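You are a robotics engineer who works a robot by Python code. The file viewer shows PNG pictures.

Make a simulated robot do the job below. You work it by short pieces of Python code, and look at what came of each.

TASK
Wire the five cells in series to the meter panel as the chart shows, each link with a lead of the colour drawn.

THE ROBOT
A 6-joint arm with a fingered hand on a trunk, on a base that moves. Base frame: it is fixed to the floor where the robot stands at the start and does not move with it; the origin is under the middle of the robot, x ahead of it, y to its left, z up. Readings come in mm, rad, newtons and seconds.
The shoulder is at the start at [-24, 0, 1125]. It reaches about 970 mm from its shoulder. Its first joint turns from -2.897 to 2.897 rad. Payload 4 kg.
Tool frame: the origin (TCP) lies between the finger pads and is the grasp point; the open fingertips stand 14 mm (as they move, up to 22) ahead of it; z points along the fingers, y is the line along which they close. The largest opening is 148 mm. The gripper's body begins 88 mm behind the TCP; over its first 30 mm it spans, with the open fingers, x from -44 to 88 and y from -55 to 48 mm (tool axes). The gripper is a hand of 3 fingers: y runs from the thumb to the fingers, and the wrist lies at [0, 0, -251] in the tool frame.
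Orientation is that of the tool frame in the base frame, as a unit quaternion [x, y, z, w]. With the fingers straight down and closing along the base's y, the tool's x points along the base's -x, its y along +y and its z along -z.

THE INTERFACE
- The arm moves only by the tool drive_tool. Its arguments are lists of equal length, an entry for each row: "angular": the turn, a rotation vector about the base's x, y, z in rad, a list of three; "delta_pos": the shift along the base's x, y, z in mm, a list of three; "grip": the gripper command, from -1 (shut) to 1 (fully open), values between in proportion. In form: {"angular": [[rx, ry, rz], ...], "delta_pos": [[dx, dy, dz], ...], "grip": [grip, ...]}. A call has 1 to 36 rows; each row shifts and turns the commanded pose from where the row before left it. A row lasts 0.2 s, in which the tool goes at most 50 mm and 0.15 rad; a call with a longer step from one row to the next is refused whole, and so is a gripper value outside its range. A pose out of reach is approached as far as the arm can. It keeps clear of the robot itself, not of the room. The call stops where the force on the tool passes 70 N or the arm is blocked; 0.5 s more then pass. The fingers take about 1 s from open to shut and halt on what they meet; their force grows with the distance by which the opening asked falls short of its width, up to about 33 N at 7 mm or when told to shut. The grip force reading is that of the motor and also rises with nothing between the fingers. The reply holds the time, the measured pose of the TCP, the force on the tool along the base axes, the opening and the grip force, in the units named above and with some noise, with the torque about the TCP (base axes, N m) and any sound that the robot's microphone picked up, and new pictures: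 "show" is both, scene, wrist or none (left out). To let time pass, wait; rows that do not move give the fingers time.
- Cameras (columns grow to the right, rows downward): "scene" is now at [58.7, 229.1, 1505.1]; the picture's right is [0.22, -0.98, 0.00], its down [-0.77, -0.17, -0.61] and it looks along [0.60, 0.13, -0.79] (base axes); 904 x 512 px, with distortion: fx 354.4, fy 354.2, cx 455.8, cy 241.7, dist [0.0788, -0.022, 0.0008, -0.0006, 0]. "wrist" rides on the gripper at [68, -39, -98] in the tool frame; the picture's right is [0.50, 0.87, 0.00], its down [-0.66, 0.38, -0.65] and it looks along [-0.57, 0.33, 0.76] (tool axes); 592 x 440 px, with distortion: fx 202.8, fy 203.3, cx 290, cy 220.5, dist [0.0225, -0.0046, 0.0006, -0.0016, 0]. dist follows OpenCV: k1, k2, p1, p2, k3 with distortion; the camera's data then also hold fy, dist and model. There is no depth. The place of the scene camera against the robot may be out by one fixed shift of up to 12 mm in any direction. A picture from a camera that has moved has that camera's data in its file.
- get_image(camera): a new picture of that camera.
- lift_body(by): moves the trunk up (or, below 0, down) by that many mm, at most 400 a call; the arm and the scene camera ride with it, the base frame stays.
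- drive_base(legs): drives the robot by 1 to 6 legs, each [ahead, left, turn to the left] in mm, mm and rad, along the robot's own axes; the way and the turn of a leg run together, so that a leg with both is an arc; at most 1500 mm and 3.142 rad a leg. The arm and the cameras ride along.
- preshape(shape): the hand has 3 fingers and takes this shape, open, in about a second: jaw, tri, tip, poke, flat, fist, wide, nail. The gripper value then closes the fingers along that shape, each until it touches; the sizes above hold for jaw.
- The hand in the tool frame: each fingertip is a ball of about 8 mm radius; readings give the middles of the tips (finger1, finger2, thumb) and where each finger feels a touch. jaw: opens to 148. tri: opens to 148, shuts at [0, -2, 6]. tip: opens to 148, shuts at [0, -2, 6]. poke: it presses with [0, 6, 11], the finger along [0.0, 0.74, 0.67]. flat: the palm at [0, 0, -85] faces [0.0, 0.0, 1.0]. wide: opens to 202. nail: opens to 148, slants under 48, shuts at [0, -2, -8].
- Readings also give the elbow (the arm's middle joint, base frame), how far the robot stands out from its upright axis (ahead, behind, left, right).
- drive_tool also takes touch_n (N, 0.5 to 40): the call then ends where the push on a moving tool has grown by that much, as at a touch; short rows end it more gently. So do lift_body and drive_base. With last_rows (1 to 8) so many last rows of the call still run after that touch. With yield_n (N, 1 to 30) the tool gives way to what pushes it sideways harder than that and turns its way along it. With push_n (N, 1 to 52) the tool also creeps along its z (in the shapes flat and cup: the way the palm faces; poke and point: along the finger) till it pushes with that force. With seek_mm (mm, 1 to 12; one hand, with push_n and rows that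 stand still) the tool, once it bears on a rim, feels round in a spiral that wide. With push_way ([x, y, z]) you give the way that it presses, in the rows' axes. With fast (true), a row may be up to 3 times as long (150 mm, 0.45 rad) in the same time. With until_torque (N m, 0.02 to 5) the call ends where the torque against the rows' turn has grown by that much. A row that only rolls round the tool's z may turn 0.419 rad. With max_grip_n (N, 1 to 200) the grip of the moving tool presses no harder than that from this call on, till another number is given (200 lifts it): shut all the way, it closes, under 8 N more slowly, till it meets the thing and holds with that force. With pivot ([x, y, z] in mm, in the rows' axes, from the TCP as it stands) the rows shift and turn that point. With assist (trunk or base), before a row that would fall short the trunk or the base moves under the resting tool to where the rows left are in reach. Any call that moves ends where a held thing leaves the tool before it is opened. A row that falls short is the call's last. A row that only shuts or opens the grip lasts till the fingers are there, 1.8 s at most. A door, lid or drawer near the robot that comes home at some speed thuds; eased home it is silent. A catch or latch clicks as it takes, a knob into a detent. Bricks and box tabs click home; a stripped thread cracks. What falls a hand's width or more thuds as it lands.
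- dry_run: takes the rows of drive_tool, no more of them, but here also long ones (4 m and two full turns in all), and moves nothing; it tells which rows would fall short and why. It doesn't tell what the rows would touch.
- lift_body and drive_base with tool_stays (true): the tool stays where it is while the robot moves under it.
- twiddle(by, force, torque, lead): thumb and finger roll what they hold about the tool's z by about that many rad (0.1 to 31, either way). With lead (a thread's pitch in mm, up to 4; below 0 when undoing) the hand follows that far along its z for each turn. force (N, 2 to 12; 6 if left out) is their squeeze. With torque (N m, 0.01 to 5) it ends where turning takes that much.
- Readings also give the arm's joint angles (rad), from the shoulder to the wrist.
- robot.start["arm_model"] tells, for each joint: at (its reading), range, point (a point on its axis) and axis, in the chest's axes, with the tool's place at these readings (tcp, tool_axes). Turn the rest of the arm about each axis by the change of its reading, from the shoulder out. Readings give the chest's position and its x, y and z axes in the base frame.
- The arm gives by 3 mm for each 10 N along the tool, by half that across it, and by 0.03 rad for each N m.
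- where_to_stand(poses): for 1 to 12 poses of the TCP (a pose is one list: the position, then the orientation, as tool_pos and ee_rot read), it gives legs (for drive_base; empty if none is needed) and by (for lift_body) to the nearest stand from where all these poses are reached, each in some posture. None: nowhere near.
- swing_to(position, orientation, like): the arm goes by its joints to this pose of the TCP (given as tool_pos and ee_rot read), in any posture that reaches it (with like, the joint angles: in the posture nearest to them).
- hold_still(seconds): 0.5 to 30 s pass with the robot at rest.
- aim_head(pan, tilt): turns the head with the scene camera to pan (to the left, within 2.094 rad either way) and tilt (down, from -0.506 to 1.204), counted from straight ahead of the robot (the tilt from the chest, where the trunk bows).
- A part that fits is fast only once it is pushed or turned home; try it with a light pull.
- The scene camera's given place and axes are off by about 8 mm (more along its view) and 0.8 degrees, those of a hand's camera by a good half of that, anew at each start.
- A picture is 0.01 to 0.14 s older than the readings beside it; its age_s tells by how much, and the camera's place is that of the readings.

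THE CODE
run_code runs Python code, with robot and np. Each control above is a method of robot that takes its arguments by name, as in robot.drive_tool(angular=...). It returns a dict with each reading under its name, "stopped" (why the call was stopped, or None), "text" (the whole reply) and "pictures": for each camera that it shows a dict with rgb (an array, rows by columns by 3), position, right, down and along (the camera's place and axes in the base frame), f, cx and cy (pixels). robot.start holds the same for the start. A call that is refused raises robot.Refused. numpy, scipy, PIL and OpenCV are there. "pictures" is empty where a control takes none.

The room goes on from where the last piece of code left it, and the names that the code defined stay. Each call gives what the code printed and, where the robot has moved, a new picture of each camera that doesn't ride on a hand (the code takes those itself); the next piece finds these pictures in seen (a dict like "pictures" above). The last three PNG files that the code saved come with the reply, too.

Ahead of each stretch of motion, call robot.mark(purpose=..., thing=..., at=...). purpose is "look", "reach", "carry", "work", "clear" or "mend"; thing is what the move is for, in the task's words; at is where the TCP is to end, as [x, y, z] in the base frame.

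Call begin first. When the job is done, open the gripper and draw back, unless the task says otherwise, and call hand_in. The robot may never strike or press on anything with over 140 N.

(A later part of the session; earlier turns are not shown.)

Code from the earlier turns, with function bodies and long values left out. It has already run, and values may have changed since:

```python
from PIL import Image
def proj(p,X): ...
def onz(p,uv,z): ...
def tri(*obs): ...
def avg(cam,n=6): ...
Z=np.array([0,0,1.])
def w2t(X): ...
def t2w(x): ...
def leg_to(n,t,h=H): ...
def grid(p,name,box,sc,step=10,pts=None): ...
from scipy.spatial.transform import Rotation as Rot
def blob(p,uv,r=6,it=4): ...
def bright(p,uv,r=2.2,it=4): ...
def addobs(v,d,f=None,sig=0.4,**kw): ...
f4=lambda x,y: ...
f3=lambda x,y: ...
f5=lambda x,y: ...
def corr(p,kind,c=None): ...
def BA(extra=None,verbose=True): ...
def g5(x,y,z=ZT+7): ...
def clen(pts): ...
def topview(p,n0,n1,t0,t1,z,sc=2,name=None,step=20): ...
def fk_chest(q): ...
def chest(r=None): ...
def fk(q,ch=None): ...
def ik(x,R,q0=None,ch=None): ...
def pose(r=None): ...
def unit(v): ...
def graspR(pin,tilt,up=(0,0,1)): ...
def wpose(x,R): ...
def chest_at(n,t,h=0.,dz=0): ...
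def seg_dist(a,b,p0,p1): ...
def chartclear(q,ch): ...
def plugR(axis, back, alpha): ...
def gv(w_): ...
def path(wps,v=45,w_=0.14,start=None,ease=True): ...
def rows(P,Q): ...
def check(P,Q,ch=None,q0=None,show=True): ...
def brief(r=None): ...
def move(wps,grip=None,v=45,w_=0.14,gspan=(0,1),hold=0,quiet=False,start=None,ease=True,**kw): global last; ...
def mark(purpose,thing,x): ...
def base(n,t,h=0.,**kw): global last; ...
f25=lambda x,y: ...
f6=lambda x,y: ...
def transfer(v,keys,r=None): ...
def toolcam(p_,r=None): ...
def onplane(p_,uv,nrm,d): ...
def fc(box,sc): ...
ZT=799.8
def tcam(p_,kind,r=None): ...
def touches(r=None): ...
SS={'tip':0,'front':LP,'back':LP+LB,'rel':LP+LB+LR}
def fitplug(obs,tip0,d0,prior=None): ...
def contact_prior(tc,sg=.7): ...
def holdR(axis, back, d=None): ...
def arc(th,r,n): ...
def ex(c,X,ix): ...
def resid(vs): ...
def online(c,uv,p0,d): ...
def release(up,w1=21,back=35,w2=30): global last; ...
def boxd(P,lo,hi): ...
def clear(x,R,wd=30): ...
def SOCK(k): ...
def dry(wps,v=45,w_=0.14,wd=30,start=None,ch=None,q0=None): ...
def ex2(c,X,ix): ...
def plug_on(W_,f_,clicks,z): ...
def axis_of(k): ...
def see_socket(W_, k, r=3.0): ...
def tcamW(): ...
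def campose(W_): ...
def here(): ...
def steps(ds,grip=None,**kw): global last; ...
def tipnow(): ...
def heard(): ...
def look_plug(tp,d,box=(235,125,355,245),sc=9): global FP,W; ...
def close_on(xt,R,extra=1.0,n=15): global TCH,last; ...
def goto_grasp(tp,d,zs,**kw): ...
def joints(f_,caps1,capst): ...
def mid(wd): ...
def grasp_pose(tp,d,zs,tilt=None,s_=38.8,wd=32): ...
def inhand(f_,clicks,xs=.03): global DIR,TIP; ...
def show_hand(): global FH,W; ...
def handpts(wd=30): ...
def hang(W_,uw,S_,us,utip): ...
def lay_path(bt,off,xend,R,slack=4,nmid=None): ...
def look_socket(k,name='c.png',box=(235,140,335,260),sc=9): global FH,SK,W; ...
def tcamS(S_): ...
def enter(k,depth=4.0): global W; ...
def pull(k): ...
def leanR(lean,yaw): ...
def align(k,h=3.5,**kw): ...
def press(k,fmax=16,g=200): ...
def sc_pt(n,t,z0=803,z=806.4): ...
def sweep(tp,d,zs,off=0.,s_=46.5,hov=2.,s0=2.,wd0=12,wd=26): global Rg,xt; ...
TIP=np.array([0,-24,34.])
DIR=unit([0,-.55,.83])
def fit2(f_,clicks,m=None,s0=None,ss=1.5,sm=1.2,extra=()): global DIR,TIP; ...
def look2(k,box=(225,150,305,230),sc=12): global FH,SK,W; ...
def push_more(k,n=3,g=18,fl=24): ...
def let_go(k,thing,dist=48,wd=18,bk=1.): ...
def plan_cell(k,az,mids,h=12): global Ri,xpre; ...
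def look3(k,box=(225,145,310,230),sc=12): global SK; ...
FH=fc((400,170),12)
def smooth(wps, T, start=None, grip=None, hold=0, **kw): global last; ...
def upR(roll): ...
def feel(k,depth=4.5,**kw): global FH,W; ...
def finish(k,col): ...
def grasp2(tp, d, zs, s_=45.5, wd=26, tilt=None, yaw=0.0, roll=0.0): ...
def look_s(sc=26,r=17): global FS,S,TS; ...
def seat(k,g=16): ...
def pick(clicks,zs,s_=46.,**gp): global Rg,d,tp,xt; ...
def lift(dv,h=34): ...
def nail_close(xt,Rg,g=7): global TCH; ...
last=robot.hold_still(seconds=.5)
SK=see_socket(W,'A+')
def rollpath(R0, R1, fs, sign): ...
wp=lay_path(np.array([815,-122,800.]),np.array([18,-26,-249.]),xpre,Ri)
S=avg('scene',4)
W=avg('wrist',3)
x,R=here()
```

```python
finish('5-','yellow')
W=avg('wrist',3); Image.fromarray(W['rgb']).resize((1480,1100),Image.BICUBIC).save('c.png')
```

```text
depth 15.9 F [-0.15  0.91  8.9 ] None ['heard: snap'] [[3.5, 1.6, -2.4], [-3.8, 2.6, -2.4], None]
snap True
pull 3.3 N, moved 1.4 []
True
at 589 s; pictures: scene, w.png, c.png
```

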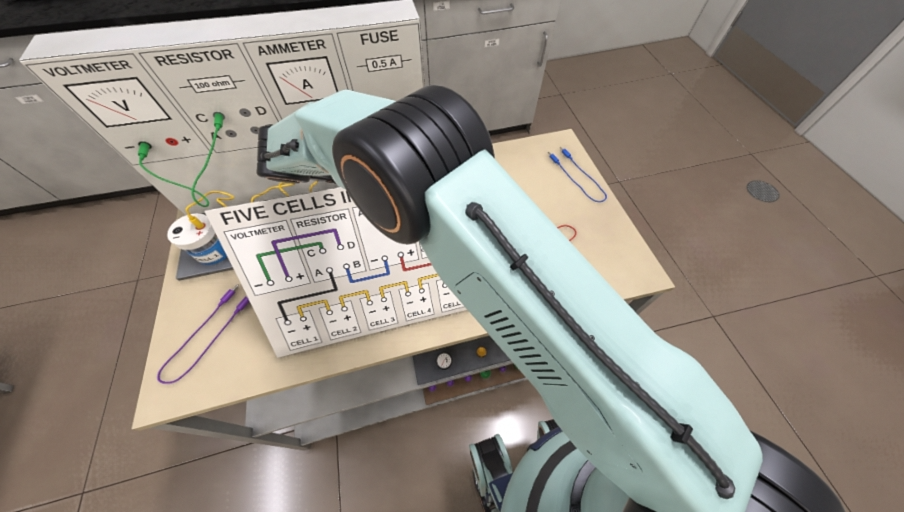

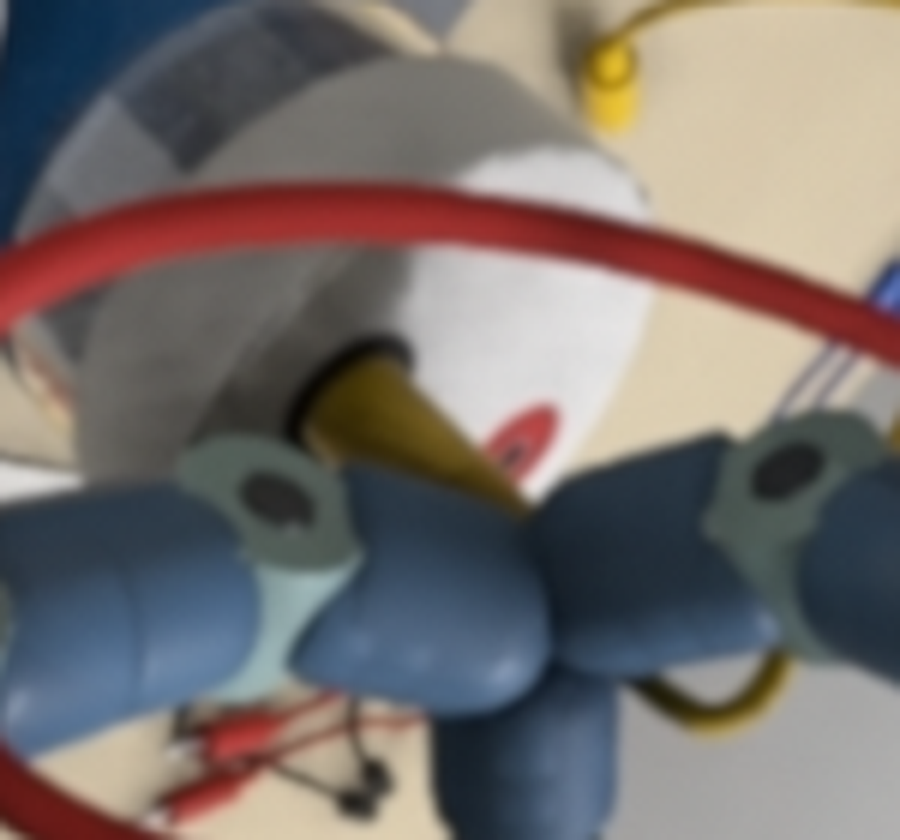

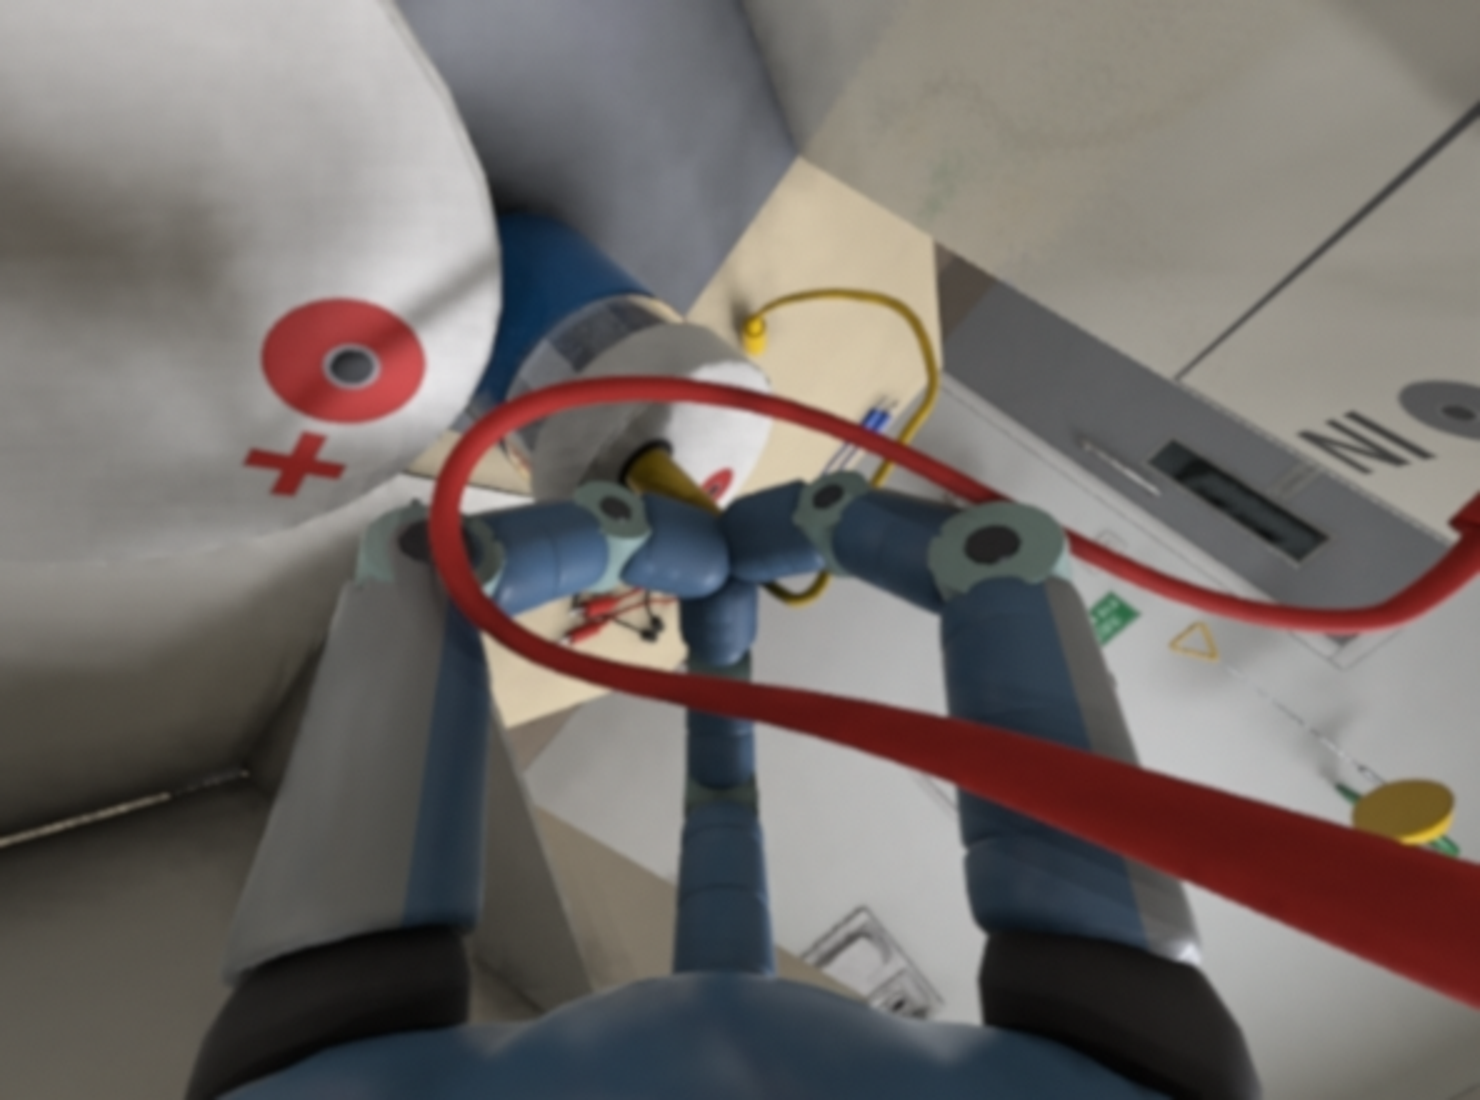

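```python
c=corr(W,'w'); f=fc((200,120),6)
pr=w2t(onz(c,f(612,55),ZT+6.4)); pf=w2t(onz(c,f(610,115),ZT+6.4)); print(pr,pf,np.linalg.norm(pf-pr))
topview(c,720,900,-190,10,ZT+6.4,5,'c.png')
```

```text
[834.92 -55.35 806.2 ] [825.76 -70.22 806.2 ] 17.464997229685878
at 589 s; pictures: c.png
```

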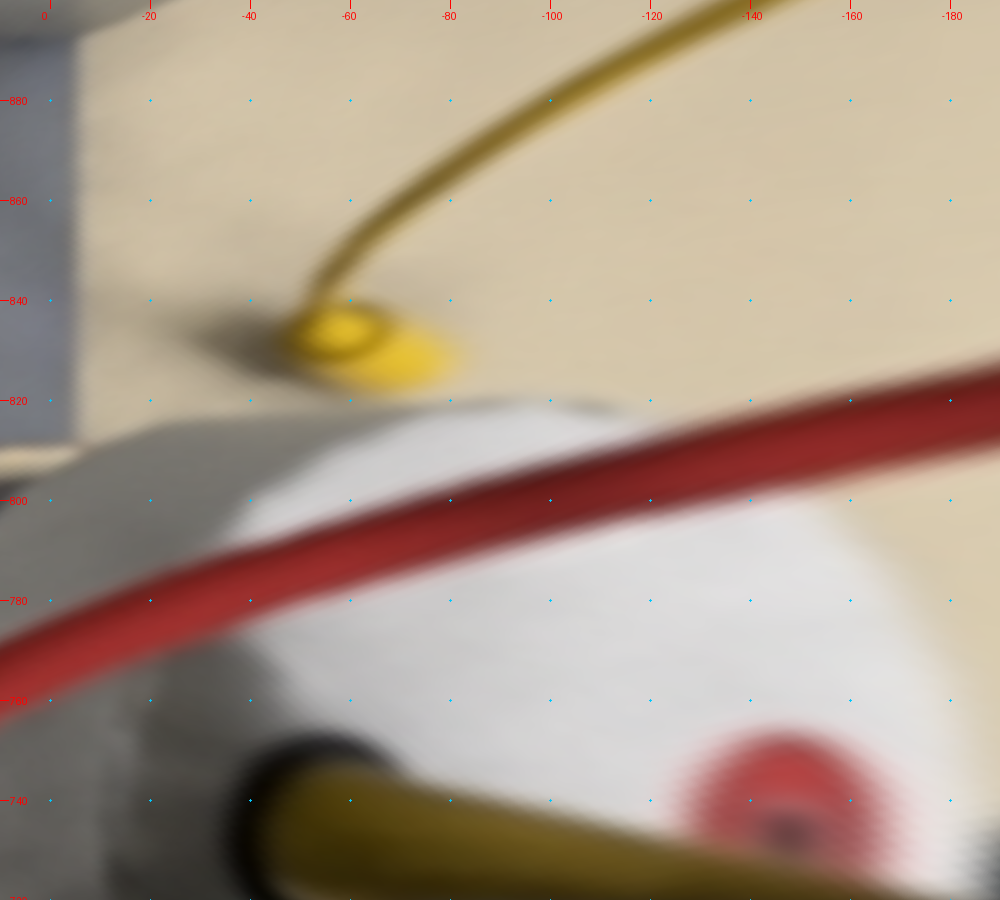

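```python
x,R=pose(); dv=unit(Z-.6*R[:,2]); w0=[(x+dv*18,R),(x+dv*55,R)]
tp=np.array([820,-88,ZT+6.4]); d=unit([-.2,-1,0]); zs=ZT+.3
xt,Rg=grasp2(tp,d,zs,tilt=15,roll=8); print(xt,Rg[:,2],clear(xt,Rg,26))
xt,Rg=grasp2(tp,d,zs,tilt=15,roll=-8); print(xt,Rg[:,2],clear(xt,Rg,26))
```

```text
[827.25 -55.64 805.69] [ 0.08 -0.28 -0.96] {'panel': (19, 7), 'chart': (103, 20), 'table': (1, 0), 'lids': (19, 4), 'plugs': (47, 20)}
[825.75 -55.34 805.69] [-0.18 -0.23 -0.96] {'panel': (-28, 20), 'chart': (141, 15), 'table': (1, 5), 'lids': (31, 2), 'plugs': (46, 20)}
at 589 s; pictures: none, as the robot has not moved
```

```python
xt,Rg=grasp2(tp,d,zs,tilt=15,roll=8)
Rh=rollpath(R,Rg,[.08,.4,.8],-1); xh=xt+[-14,-30,95]
wp=[((765,95,1035),Rh[0]),((775,-10,1045),Rh[1]),((795,-85,985),Rh[2]),(xh,Rg)]
dry(w0+wp,v=36,wd=26)
```

```text
roll -151 tilt 30
rows 23 ikerr 0.0 maxdq 0.17 chart fore/hand 58 54 q min [-0.6, 0.58, 1.14, -0.92, 0.95, -1.02] max [-0.12, 0.95, 1.38, -0.38, 1.38, 2.28] end [-0.12, 0.85, 1.2, -0.38, 0.95, -1.02]
{'panel': (50, 9, 23), 'chart': (15, 20, 0), 'table': (96, 0, 23), 'lids': (6, 12, 0), 'plugs': (5, 10, 0)}
every row is in reach
at 589 s; pictures: scene
```

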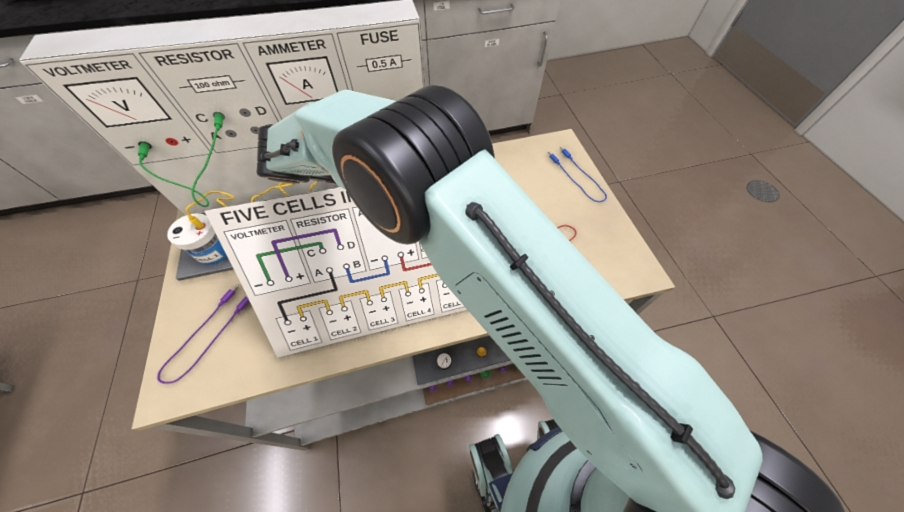

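```python
w0=let_go('5-','yellow lead',55,wd=22,bk=.6)
mark('reach','free plug of the yellow lead',xt)
move(w0+wp,grip=gv(26),v=36,hold=2)
W=avg('wrist',4); Image.fromarray(W['rgb']).resize((1480,1100),Image.BICUBIC).save('w.png')
S=avg('scene',6); Image.fromarray(S['rgb']).crop((380,100,560,250)).resize((1080,900),Image.BICUBIC).save('s.png')
```

```text
t=595.6 x [814.18 -84.13 901.4 ] z [0.081, -0.283, -0.956] y [0.225, 0.939, -0.26] F [-0.76 -0.48 -0.3 ] w 25.1 gf 0.0 tips [[18.0, 10.4, -8.1], [-18.1, 9.7, -8.3], [0.1, -21.1, -8.3]] stop None
  | mean force: [0.21, 0.22, -0.36]
  | joints allow a turn about the tool's z of: [4.014, -1.92]
  | stops so far: 1
at 596 s; pictures: scene, w.png, s.png
```

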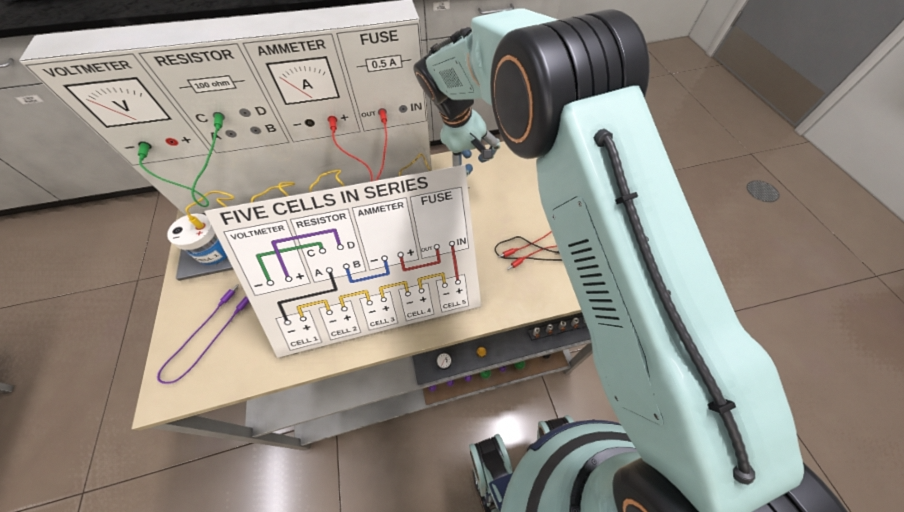

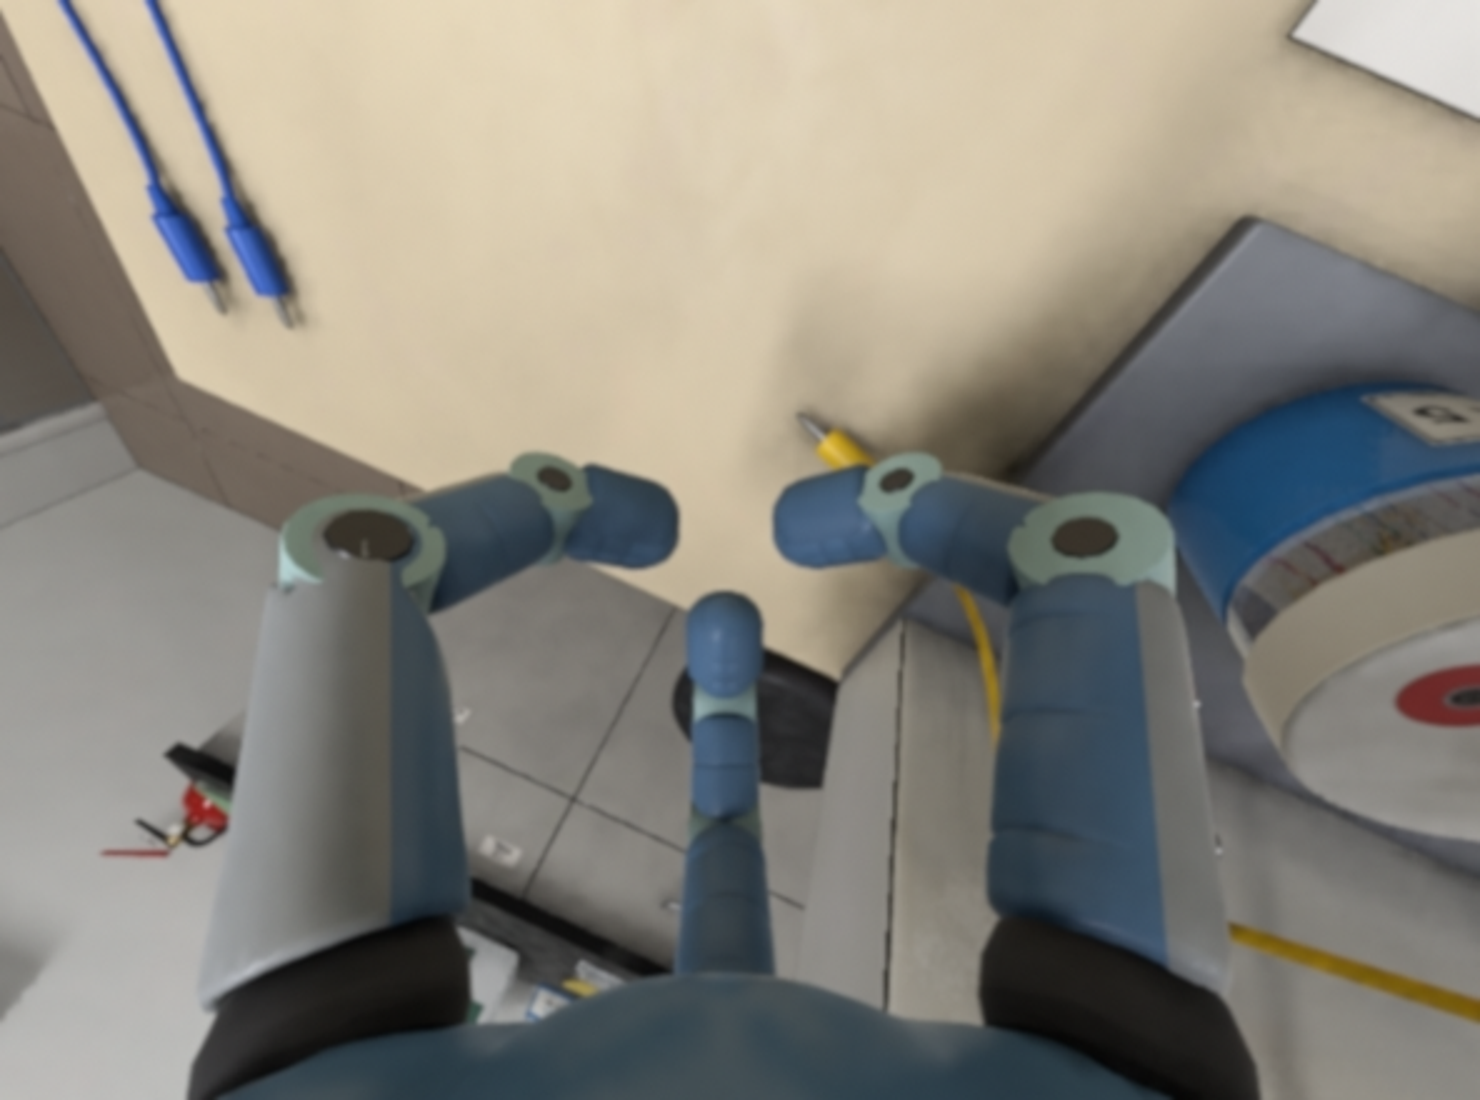

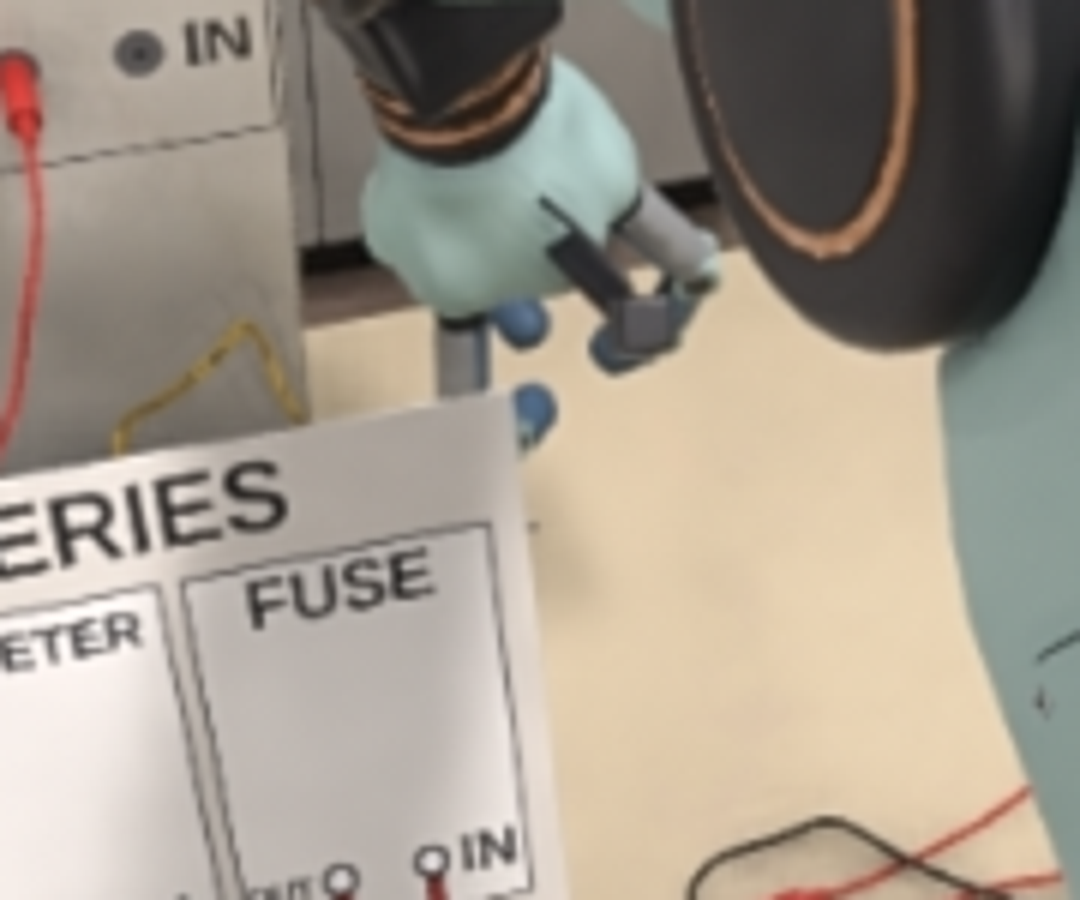

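```python
W1=avg('wrist',8); F1=fc((305,150),14); grid(W1,'c.png',(305,150,375,210),14,10)
```

```text
at 596 s; pictures: c.png
```

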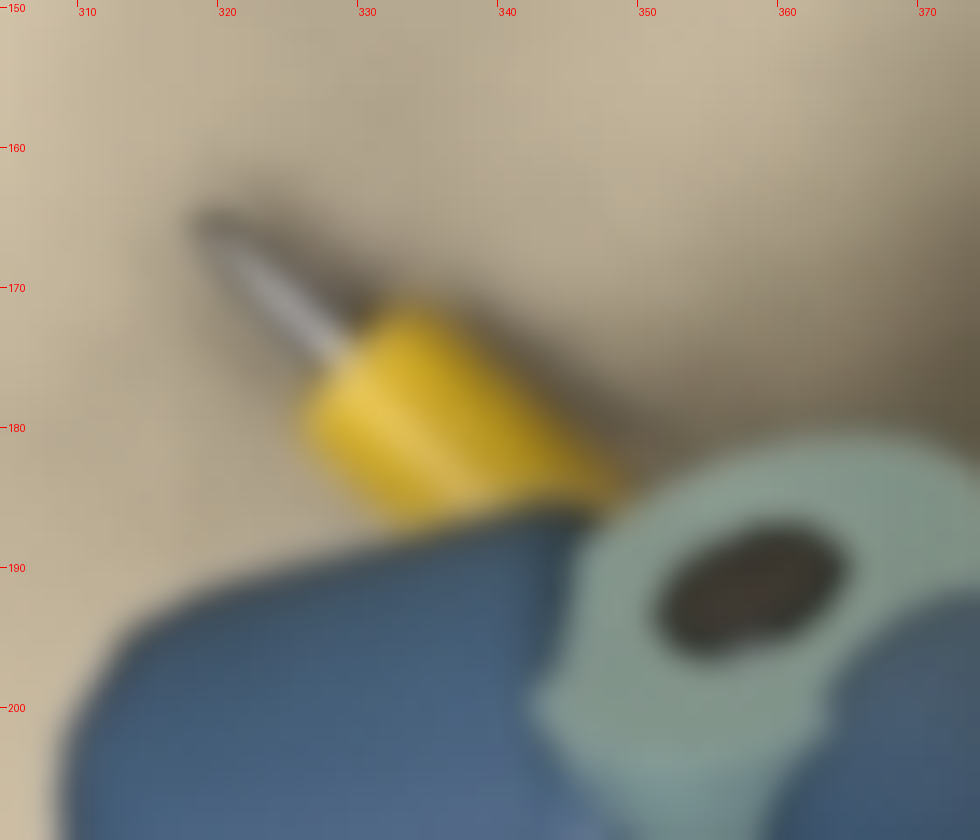

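```python
c1=corr(W1,'w'); o1=[('tip',F1(203,218)),('front',F1(357,368))]
ptip=w2t(onz(c1,o1[0][1],ZT+2)); print(ptip)
for zf in (6.4,8,10,12):
    p=w2t(onz(c1,o1[1][1],ZT+zf)); print(zf,p,np.linalg.norm(p-ptip),unit(ptip-p))
```

```text
[823.95 -81.73 801.8 ]
6.4 [827.39 -67.38 806.2 ] 15.402063013098003 [-0.22 -0.93 -0.29]
8 [826.57 -67.49 807.8 ] 15.66791900525121 [-0.17 -0.91 -0.38]
10 [825.54 -67.64 809.8 ] 16.277482715925554 [-0.1  -0.87 -0.49]
12 [824.51 -67.79 811.8 ] 17.163716981340887 [-0.03 -0.81 -0.58]
at 596 s; pictures: none, as the robot has not moved
```

```python
def grasp_air(tp,d,alpha=47,roll=0,deep=1.,s_=47.5):
    # pinch for a plug whose rear is off the table: the plug lies in the hand as it will once held
    up=unit(Z-d*(Z@d)); R=Rot.from_rotvec(d*np.radians(roll)).as_matrix()@graspR(d,np.radians(90-alpha),up); a=np.radians(alpha)
    return tp-s_*d-R@(np.array([0,2.5,-3.8])+deep*np.array([0,-np.cos(a),-np.sin(a)])),R
tp=np.array([824,-81.7,801.8]); d=unit([-.2,-.92,-.33])
def palm(x,R):
    a=np.linspace(0,2*np.pi,60); P=np.vstack([np.c_[44*np.cos(a),48*np.sin(a),0*a+z_] for z_ in np.arange(-88,-137,-4)])@R.T+x
    h=np.hypot(P[:,0]-775,P[:,1]-71)-38; v=P[:,2]-900; return round(float(np.where((h<0)&(v<0),np.maximum(h,v),np.hypot(np.maximum(h,0),np.maximum(v,0))).min()))
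for ro in (4,8,12):
    xt,Rg=grasp_air(tp,d,47,ro); print(ro,xt,Rg[:,2],clear(xt,Rg,24),palm(xt,Rg))
```

```text
4 [832.92 -41.33 814.1 ] [-0.04 -0.4  -0.91] {'panel': (-3, 9), 'chart': (128, 15), 'table': (9, 0), 'lids': (1, 4), 'plugs': (-5, 20)} 10
8 [833.06 -41.37 814.11] [ 0.01 -0.42 -0.91] {'panel': (1, 9), 'chart': (126, 15), 'table': (7, 1), 'lids': (-2, 4), 'plugs': (-2, 20)} 6
12 [833.2  -41.41 814.14] [ 0.06 -0.43 -0.9 ] {'panel': (4, 7), 'chart': (114, 20), 'table': (5, 1), 'lids': (-6, 4), 'plugs': (2, 20)} 1
at 596 s; pictures: none, as the robot has not moved
```

```python
tpf=np.array([824,-82.3,ZT+6.4]); df=unit([-.2,-.98,0])
for ti,ya,ro in ((24,8,3),(22,8,3),(22,12,0),(22,5,4),(20,8,2),(20,12,0),(18,8,2)):
    xt,Rg=grasp2(tpf,df,zs,s_=46,tilt=ti,yaw=ya,roll=ro); print(ti,ya,ro,xt,Rg[:,2],clear(xt,Rg,30),palm(xt,Rg))
```

```text
24 8 3 [832.58 -50.26 806.06] [ 0.02 -0.41 -0.91] {'panel': (1, 7), 'chart': (124, 20), 'table': (0, 0), 'lids': (9, 4), 'plugs': (4, 20)} 8
22 8 3 [832.61 -50.14 805.61] [ 0.03 -0.38 -0.93] {'panel': (2, 7), 'chart': (123, 20), 'table': (0, 0), 'lids': (11, 4), 'plugs': (11, 20)} 12
22 12 0 [833.3  -50.15 804.65] [ 0.   -0.37 -0.93] {'panel': (-1, 7), 'chart': (130, 20), 'table': (0, 0), 'lids': (14, 4), 'plugs': (9, 20)} 13
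22 5 4 [832.   -50.1  805.93] [ 0.02 -0.38 -0.92] {'panel': (4, 7), 'chart': (124, 20), 'table': (0, 0), 'lids': (10, 4), 'plugs': (11, 20)} 11
20 8 2 [832.56 -49.99 804.84] [ 0.01 -0.34 -0.94] {'panel': (3, 7), 'chart': (126, 20), 'table': (0, 0), 'lids': (14, 4), 'plugs': (18, 20)} 16
20 12 0 [833.3 -50.  804.2] [ 0.   -0.34 -0.94] {'panel': (0, 7), 'chart': (129, 20), 'table': (0, 0), 'lids': (17, 4), 'plugs': (17, 20)} 16
18 8 2 [832.59 -49.83 804.4 ] [ 0.01 -0.31 -0.95] {'panel': (3, 7), 'chart': (125, 20), 'table': (0, 0), 'lids': (17, 4), 'plugs': (26, 20)} 19
at 596 s; pictures: none, as the robot has not moved
```

```python
xt,Rg=grasp2(tpf,df,zs,s_=46,tilt=21,yaw=6,roll=3,wd=30); xt=xt+[-5,0,0]; print(xt,clear(xt,Rg,30),palm(xt,Rg))
wp=[(xt+[-4,-16,55],Rg),(xt+[0,-3,22],Rg)]
move(wp,grip=gv(30),v=14,hold=2)
W=avg('wrist',6); FP=fc((235,135),9); grid(W,'c.png',(235,135,355,255),9,10,proj(corr(W,'w'),t2w(np.array([tp-d*s_ for s_ in SS.values()]))))
Image.fromarray(W['rgb']).resize((1480,1100),Image.BICUBIC).save('w.png')
```

```text
[827.07 -50.97 805.83] {'panel': (6, 7), 'chart': (120, 20), 'table': (1, 0), 'lids': (11, 4), 'plugs': (17, 20)} 12
t=597.5 x [826.66 -54.64 827.1 ] z [0.014, -0.364, -0.931] y [0.112, 0.926, -0.36] F [0.5  0.63 0.6 ] w 29.1 gf 0.0 tips [[20.2, 11.0, -7.8], [-20.1, 11.9, -8.8], [0.0, -22.7, -8.6]] stop None
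  | mean force: [0.09, 0.11, 0.06]
  | joints allow a turn about the tool's z of: [4.014, -1.92]
  | stops so far: 1
at 598 s; pictures: scene, c.png, w.png
```

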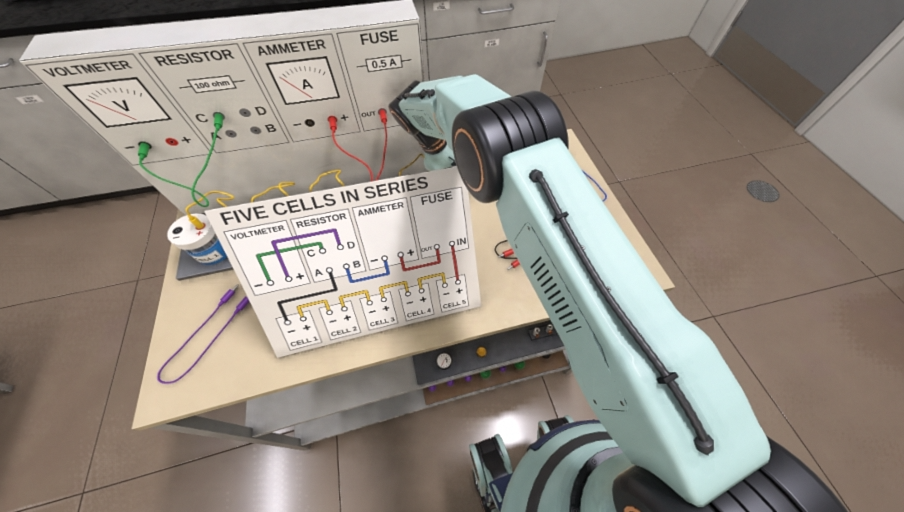

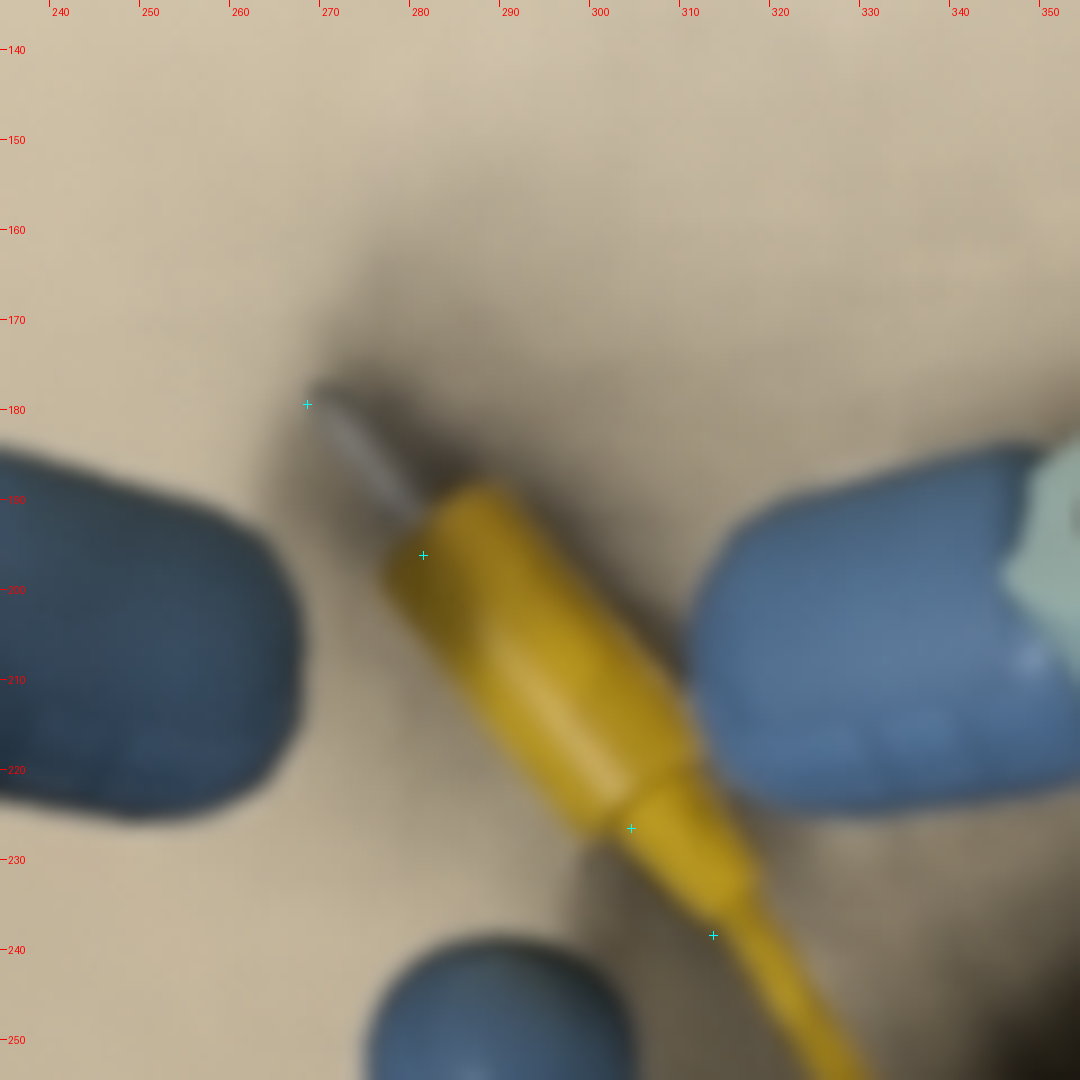

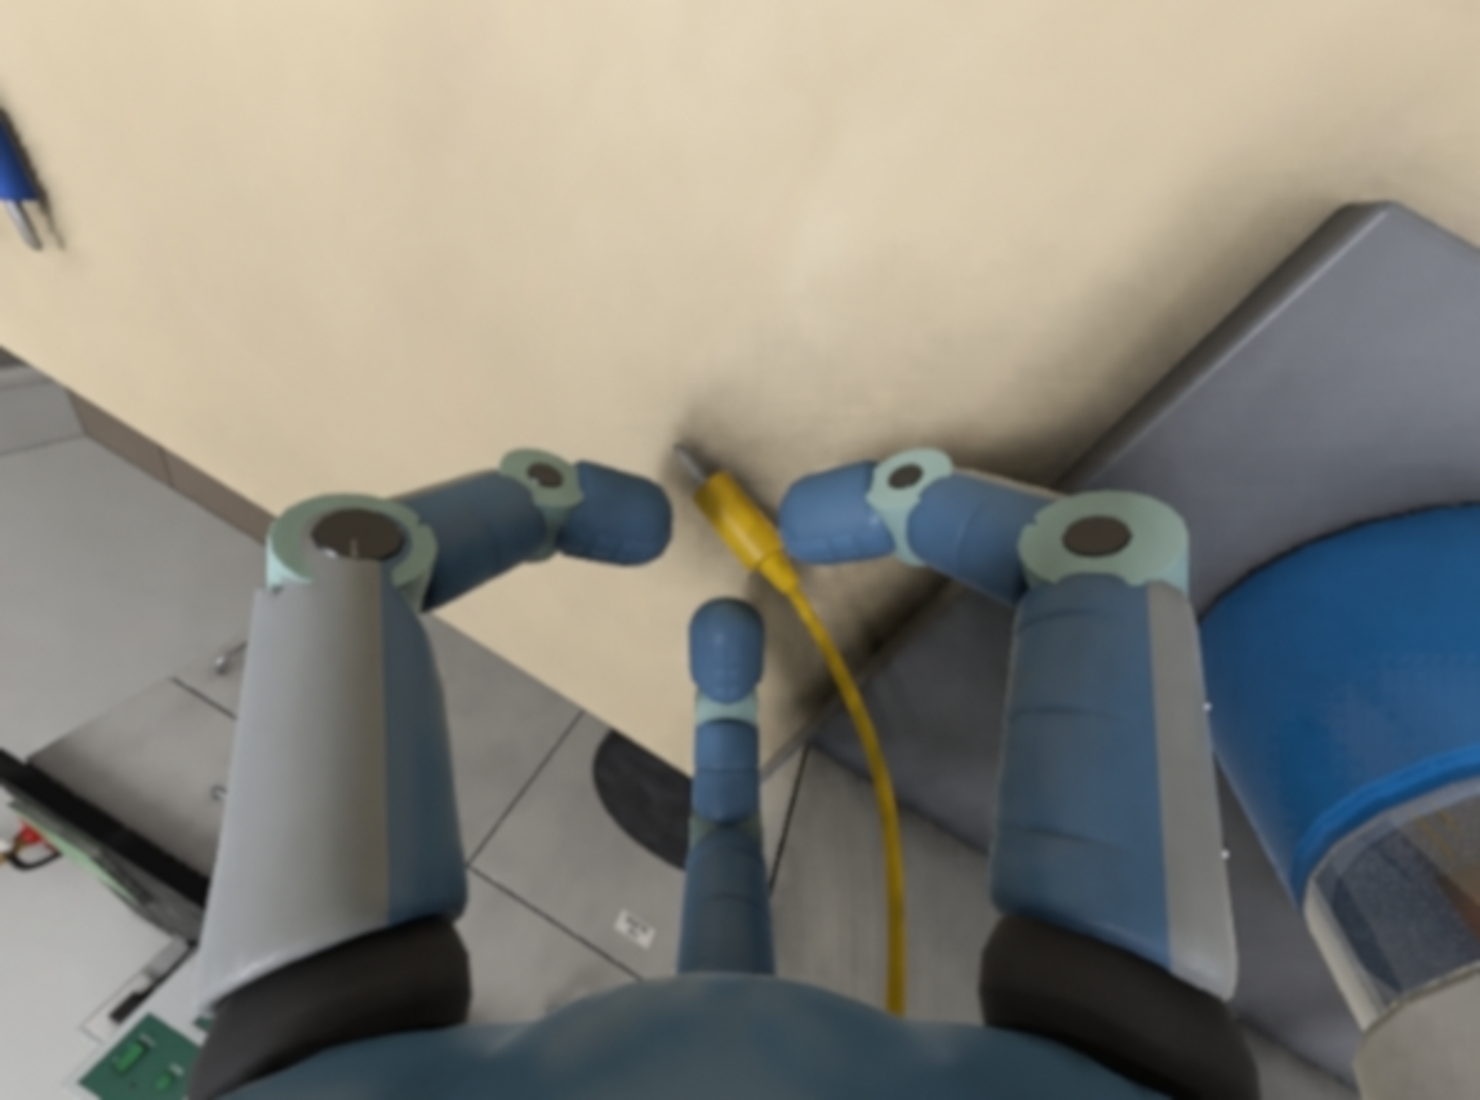

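```python
c2=corr(W,'w'); ob=[(c2,k,FP(*a),.6) for k,a in {'tip':(320,395),'front':(440,535),'back':(648,795),'rel':(735,900)}.items()]+[(c1,k,uv,1.5) for k,uv in o1]
tw,dw=fitplug(ob,t2w(tp),t2w(d),lambda a,b:[(a[2]-802.2)/.8]); tp3,d3=w2t(tw),w2t(dw); print(tp3,d3,'relief',tp3-47*d3)
x,R=here(); print('tips',[x+R@np.array(a) for a in last['fingertips']])
```

```text
tip [745.78 356.96 801.72] dir [0.406, -0.797, -0.447] alpha 116.6 res [ 0.1  0.3 -1.2 -0.2  0.  -0.1  0.5  0.5  0.7 -0.5  0.9 -1.2  0.  -0.6] sd [0.6  0.37 0.76]
[822.83 -81.   801.72] [-0.07 -0.89 -0.45] relief [825.93 -39.09 822.75]
tips [array([805.51, -39.78, 828.19]), array([845.64, -42.62, 830.84]), array([821.81, -72.72, 842.1 ])]
at 598 s; pictures: none, as the robot has not moved
```

```python
a=np.arccos(d3@R[:,2]); xt=tp3-47*d3-R@(np.array([0,2.5,-3.8])+3.5*np.array([0,-np.cos(a),-np.sin(a)]))+[1,0,0]; e=xt-x; print(xt,e,clear(xt,R,24),palm(xt,R))
steps([e*.35,e*.35,e*.3,0*e],grip=[gv(27),gv(24),gv(21),gv(19)])
print(here()[0]-xt)
W=avg('wrist',4); grid(W,'w.png',(235,135,355,255),9,10,proj(corr(W,'w'),t2w(np.array([tp3-d3*s_ for s_ in SS.values()]))))
steps([0*e]*4,grip=[gv(14),gv(9),gv(5),-1.],max_grip_n=7); print(last['fingertips'],touches(),last['gripper_force'],w2t(last['force'])); TCH=[]
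show_hand()
```

```text
[827.   -41.24 816.99] [ 2.57 13.59 -8.92] {'panel': (1, 7), 'chart': (120, 20), 'table': (13, 0), 'lids': (2, 4), 'plugs': (14, 20)} 8
[0.64 0.68 2.17]
[[5.6, 4.0, -7.9], [-7.0, 4.8, -7.8], [-0.9, -7.2, -8.1]] [None, None, None] 7.4 [-0.31  0.07 -0.6 ]
at 602 s; pictures: scene, w.png, c.png
```

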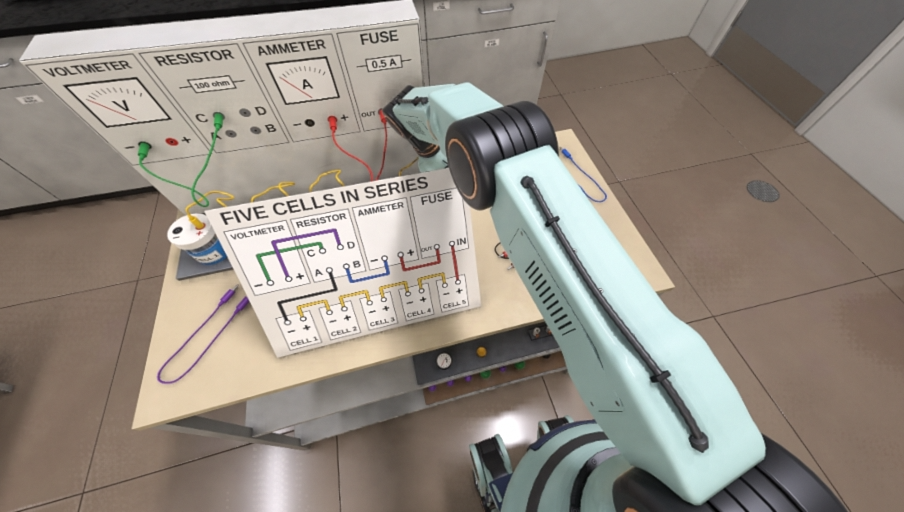

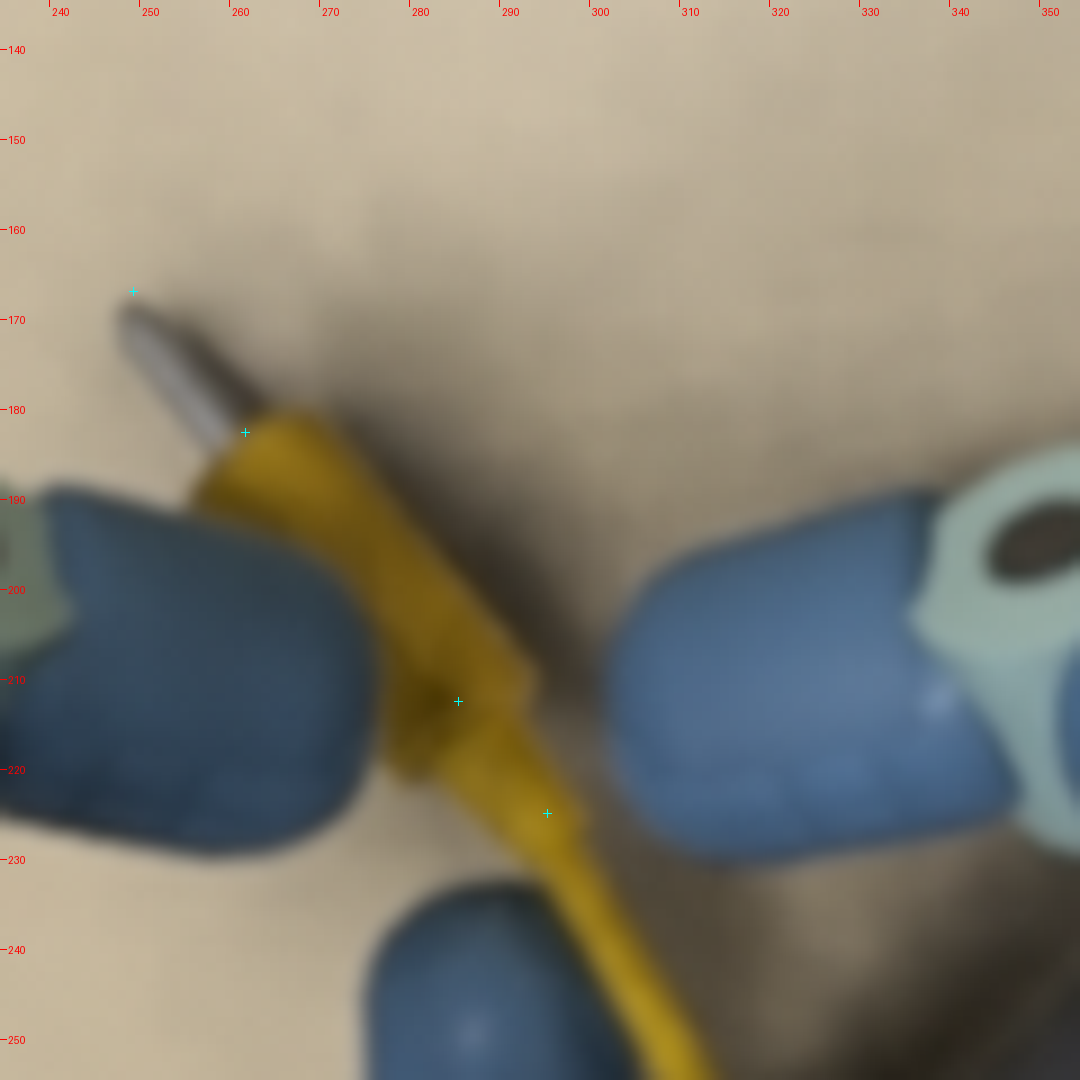

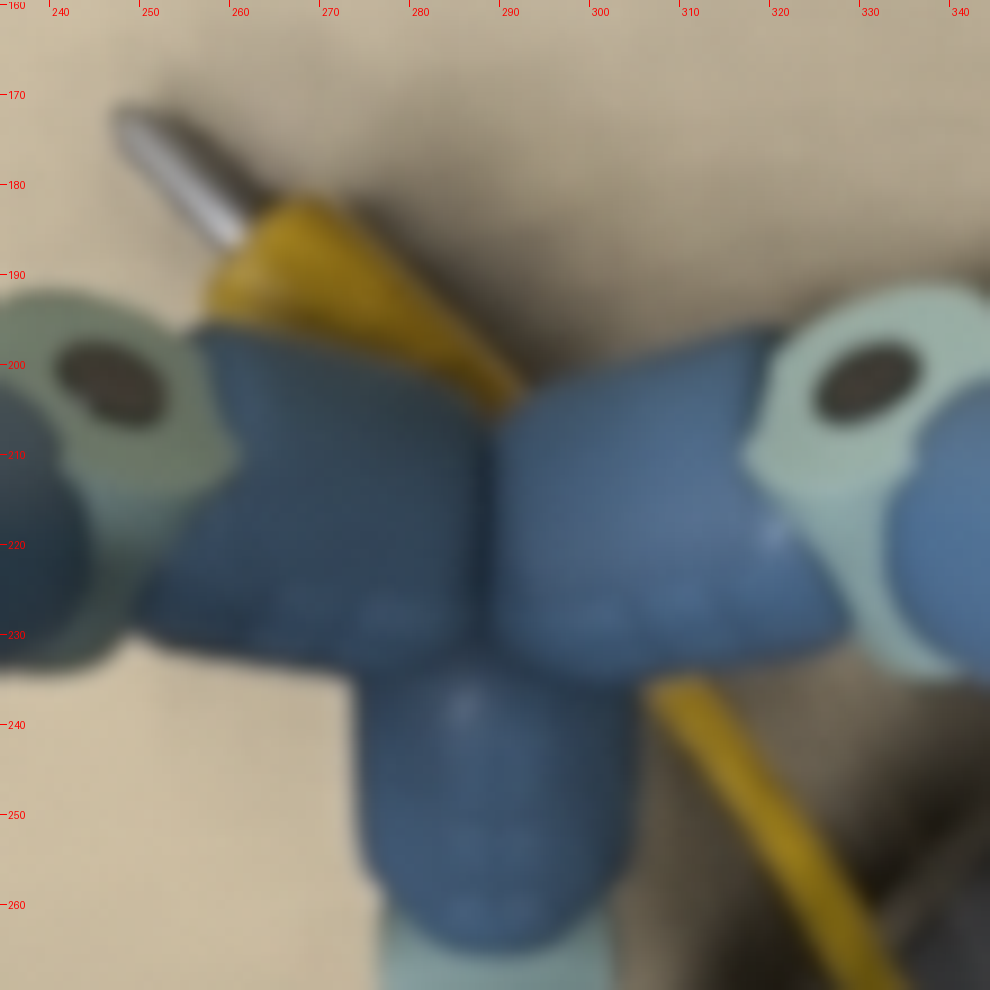

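```python
x,R=here(); xt,Rg=grasp2(np.array([823,-82.3,ZT+6.4]),unit([-.13,-.99,0]),zs,s_=46,tilt=21,yaw=2,roll=3,wd=28); xt=xt+[-1.5,0,0]; print(xt,clear(xt,R,28))
mark('mend','free plug of the yellow lead',xt)
e=xt+[0,0,5]-x
steps([e*.1,e*.4,e*.5,0*e,0*e],grip=[gv(14),gv(24),gv(28),gv(28),gv(28)]); brief()
look_plug(np.array([823,-82.3,ZT+6.4]),unit([-.13,-.99,0]),(225,125,345,245))
```

```text
[826.43 -49.97 805.61] {'panel': (7, 7), 'chart': (120, 20), 'table': (1, 0), 'lids': (10, 4), 'plugs': (16, 20)}
t=603.2 x [826.85 -50.07 809.6 ] z [0.014, -0.364, -0.931] y [0.112, 0.926, -0.36] F [-0.31  0.07 -0.5 ] w 27.6 gf 0.0 tips [[19.1, 10.6, -8.0], [-19.3, 10.6, -6.9], [0.1, -22.3, -7.9]] stop None
  | mean force: [0.27, -0.06, 0.17]
  | joints allow a turn about the tool's z of: [4.014, -1.92]
  | stops so far: 1
pred {'tip': [221.0, 536.0], 'front': [401.0, 674.0], 'back': [703.0, 906.0], 'rel': [816.0, 992.0]}
at 603 s; pictures: scene, c.png
```

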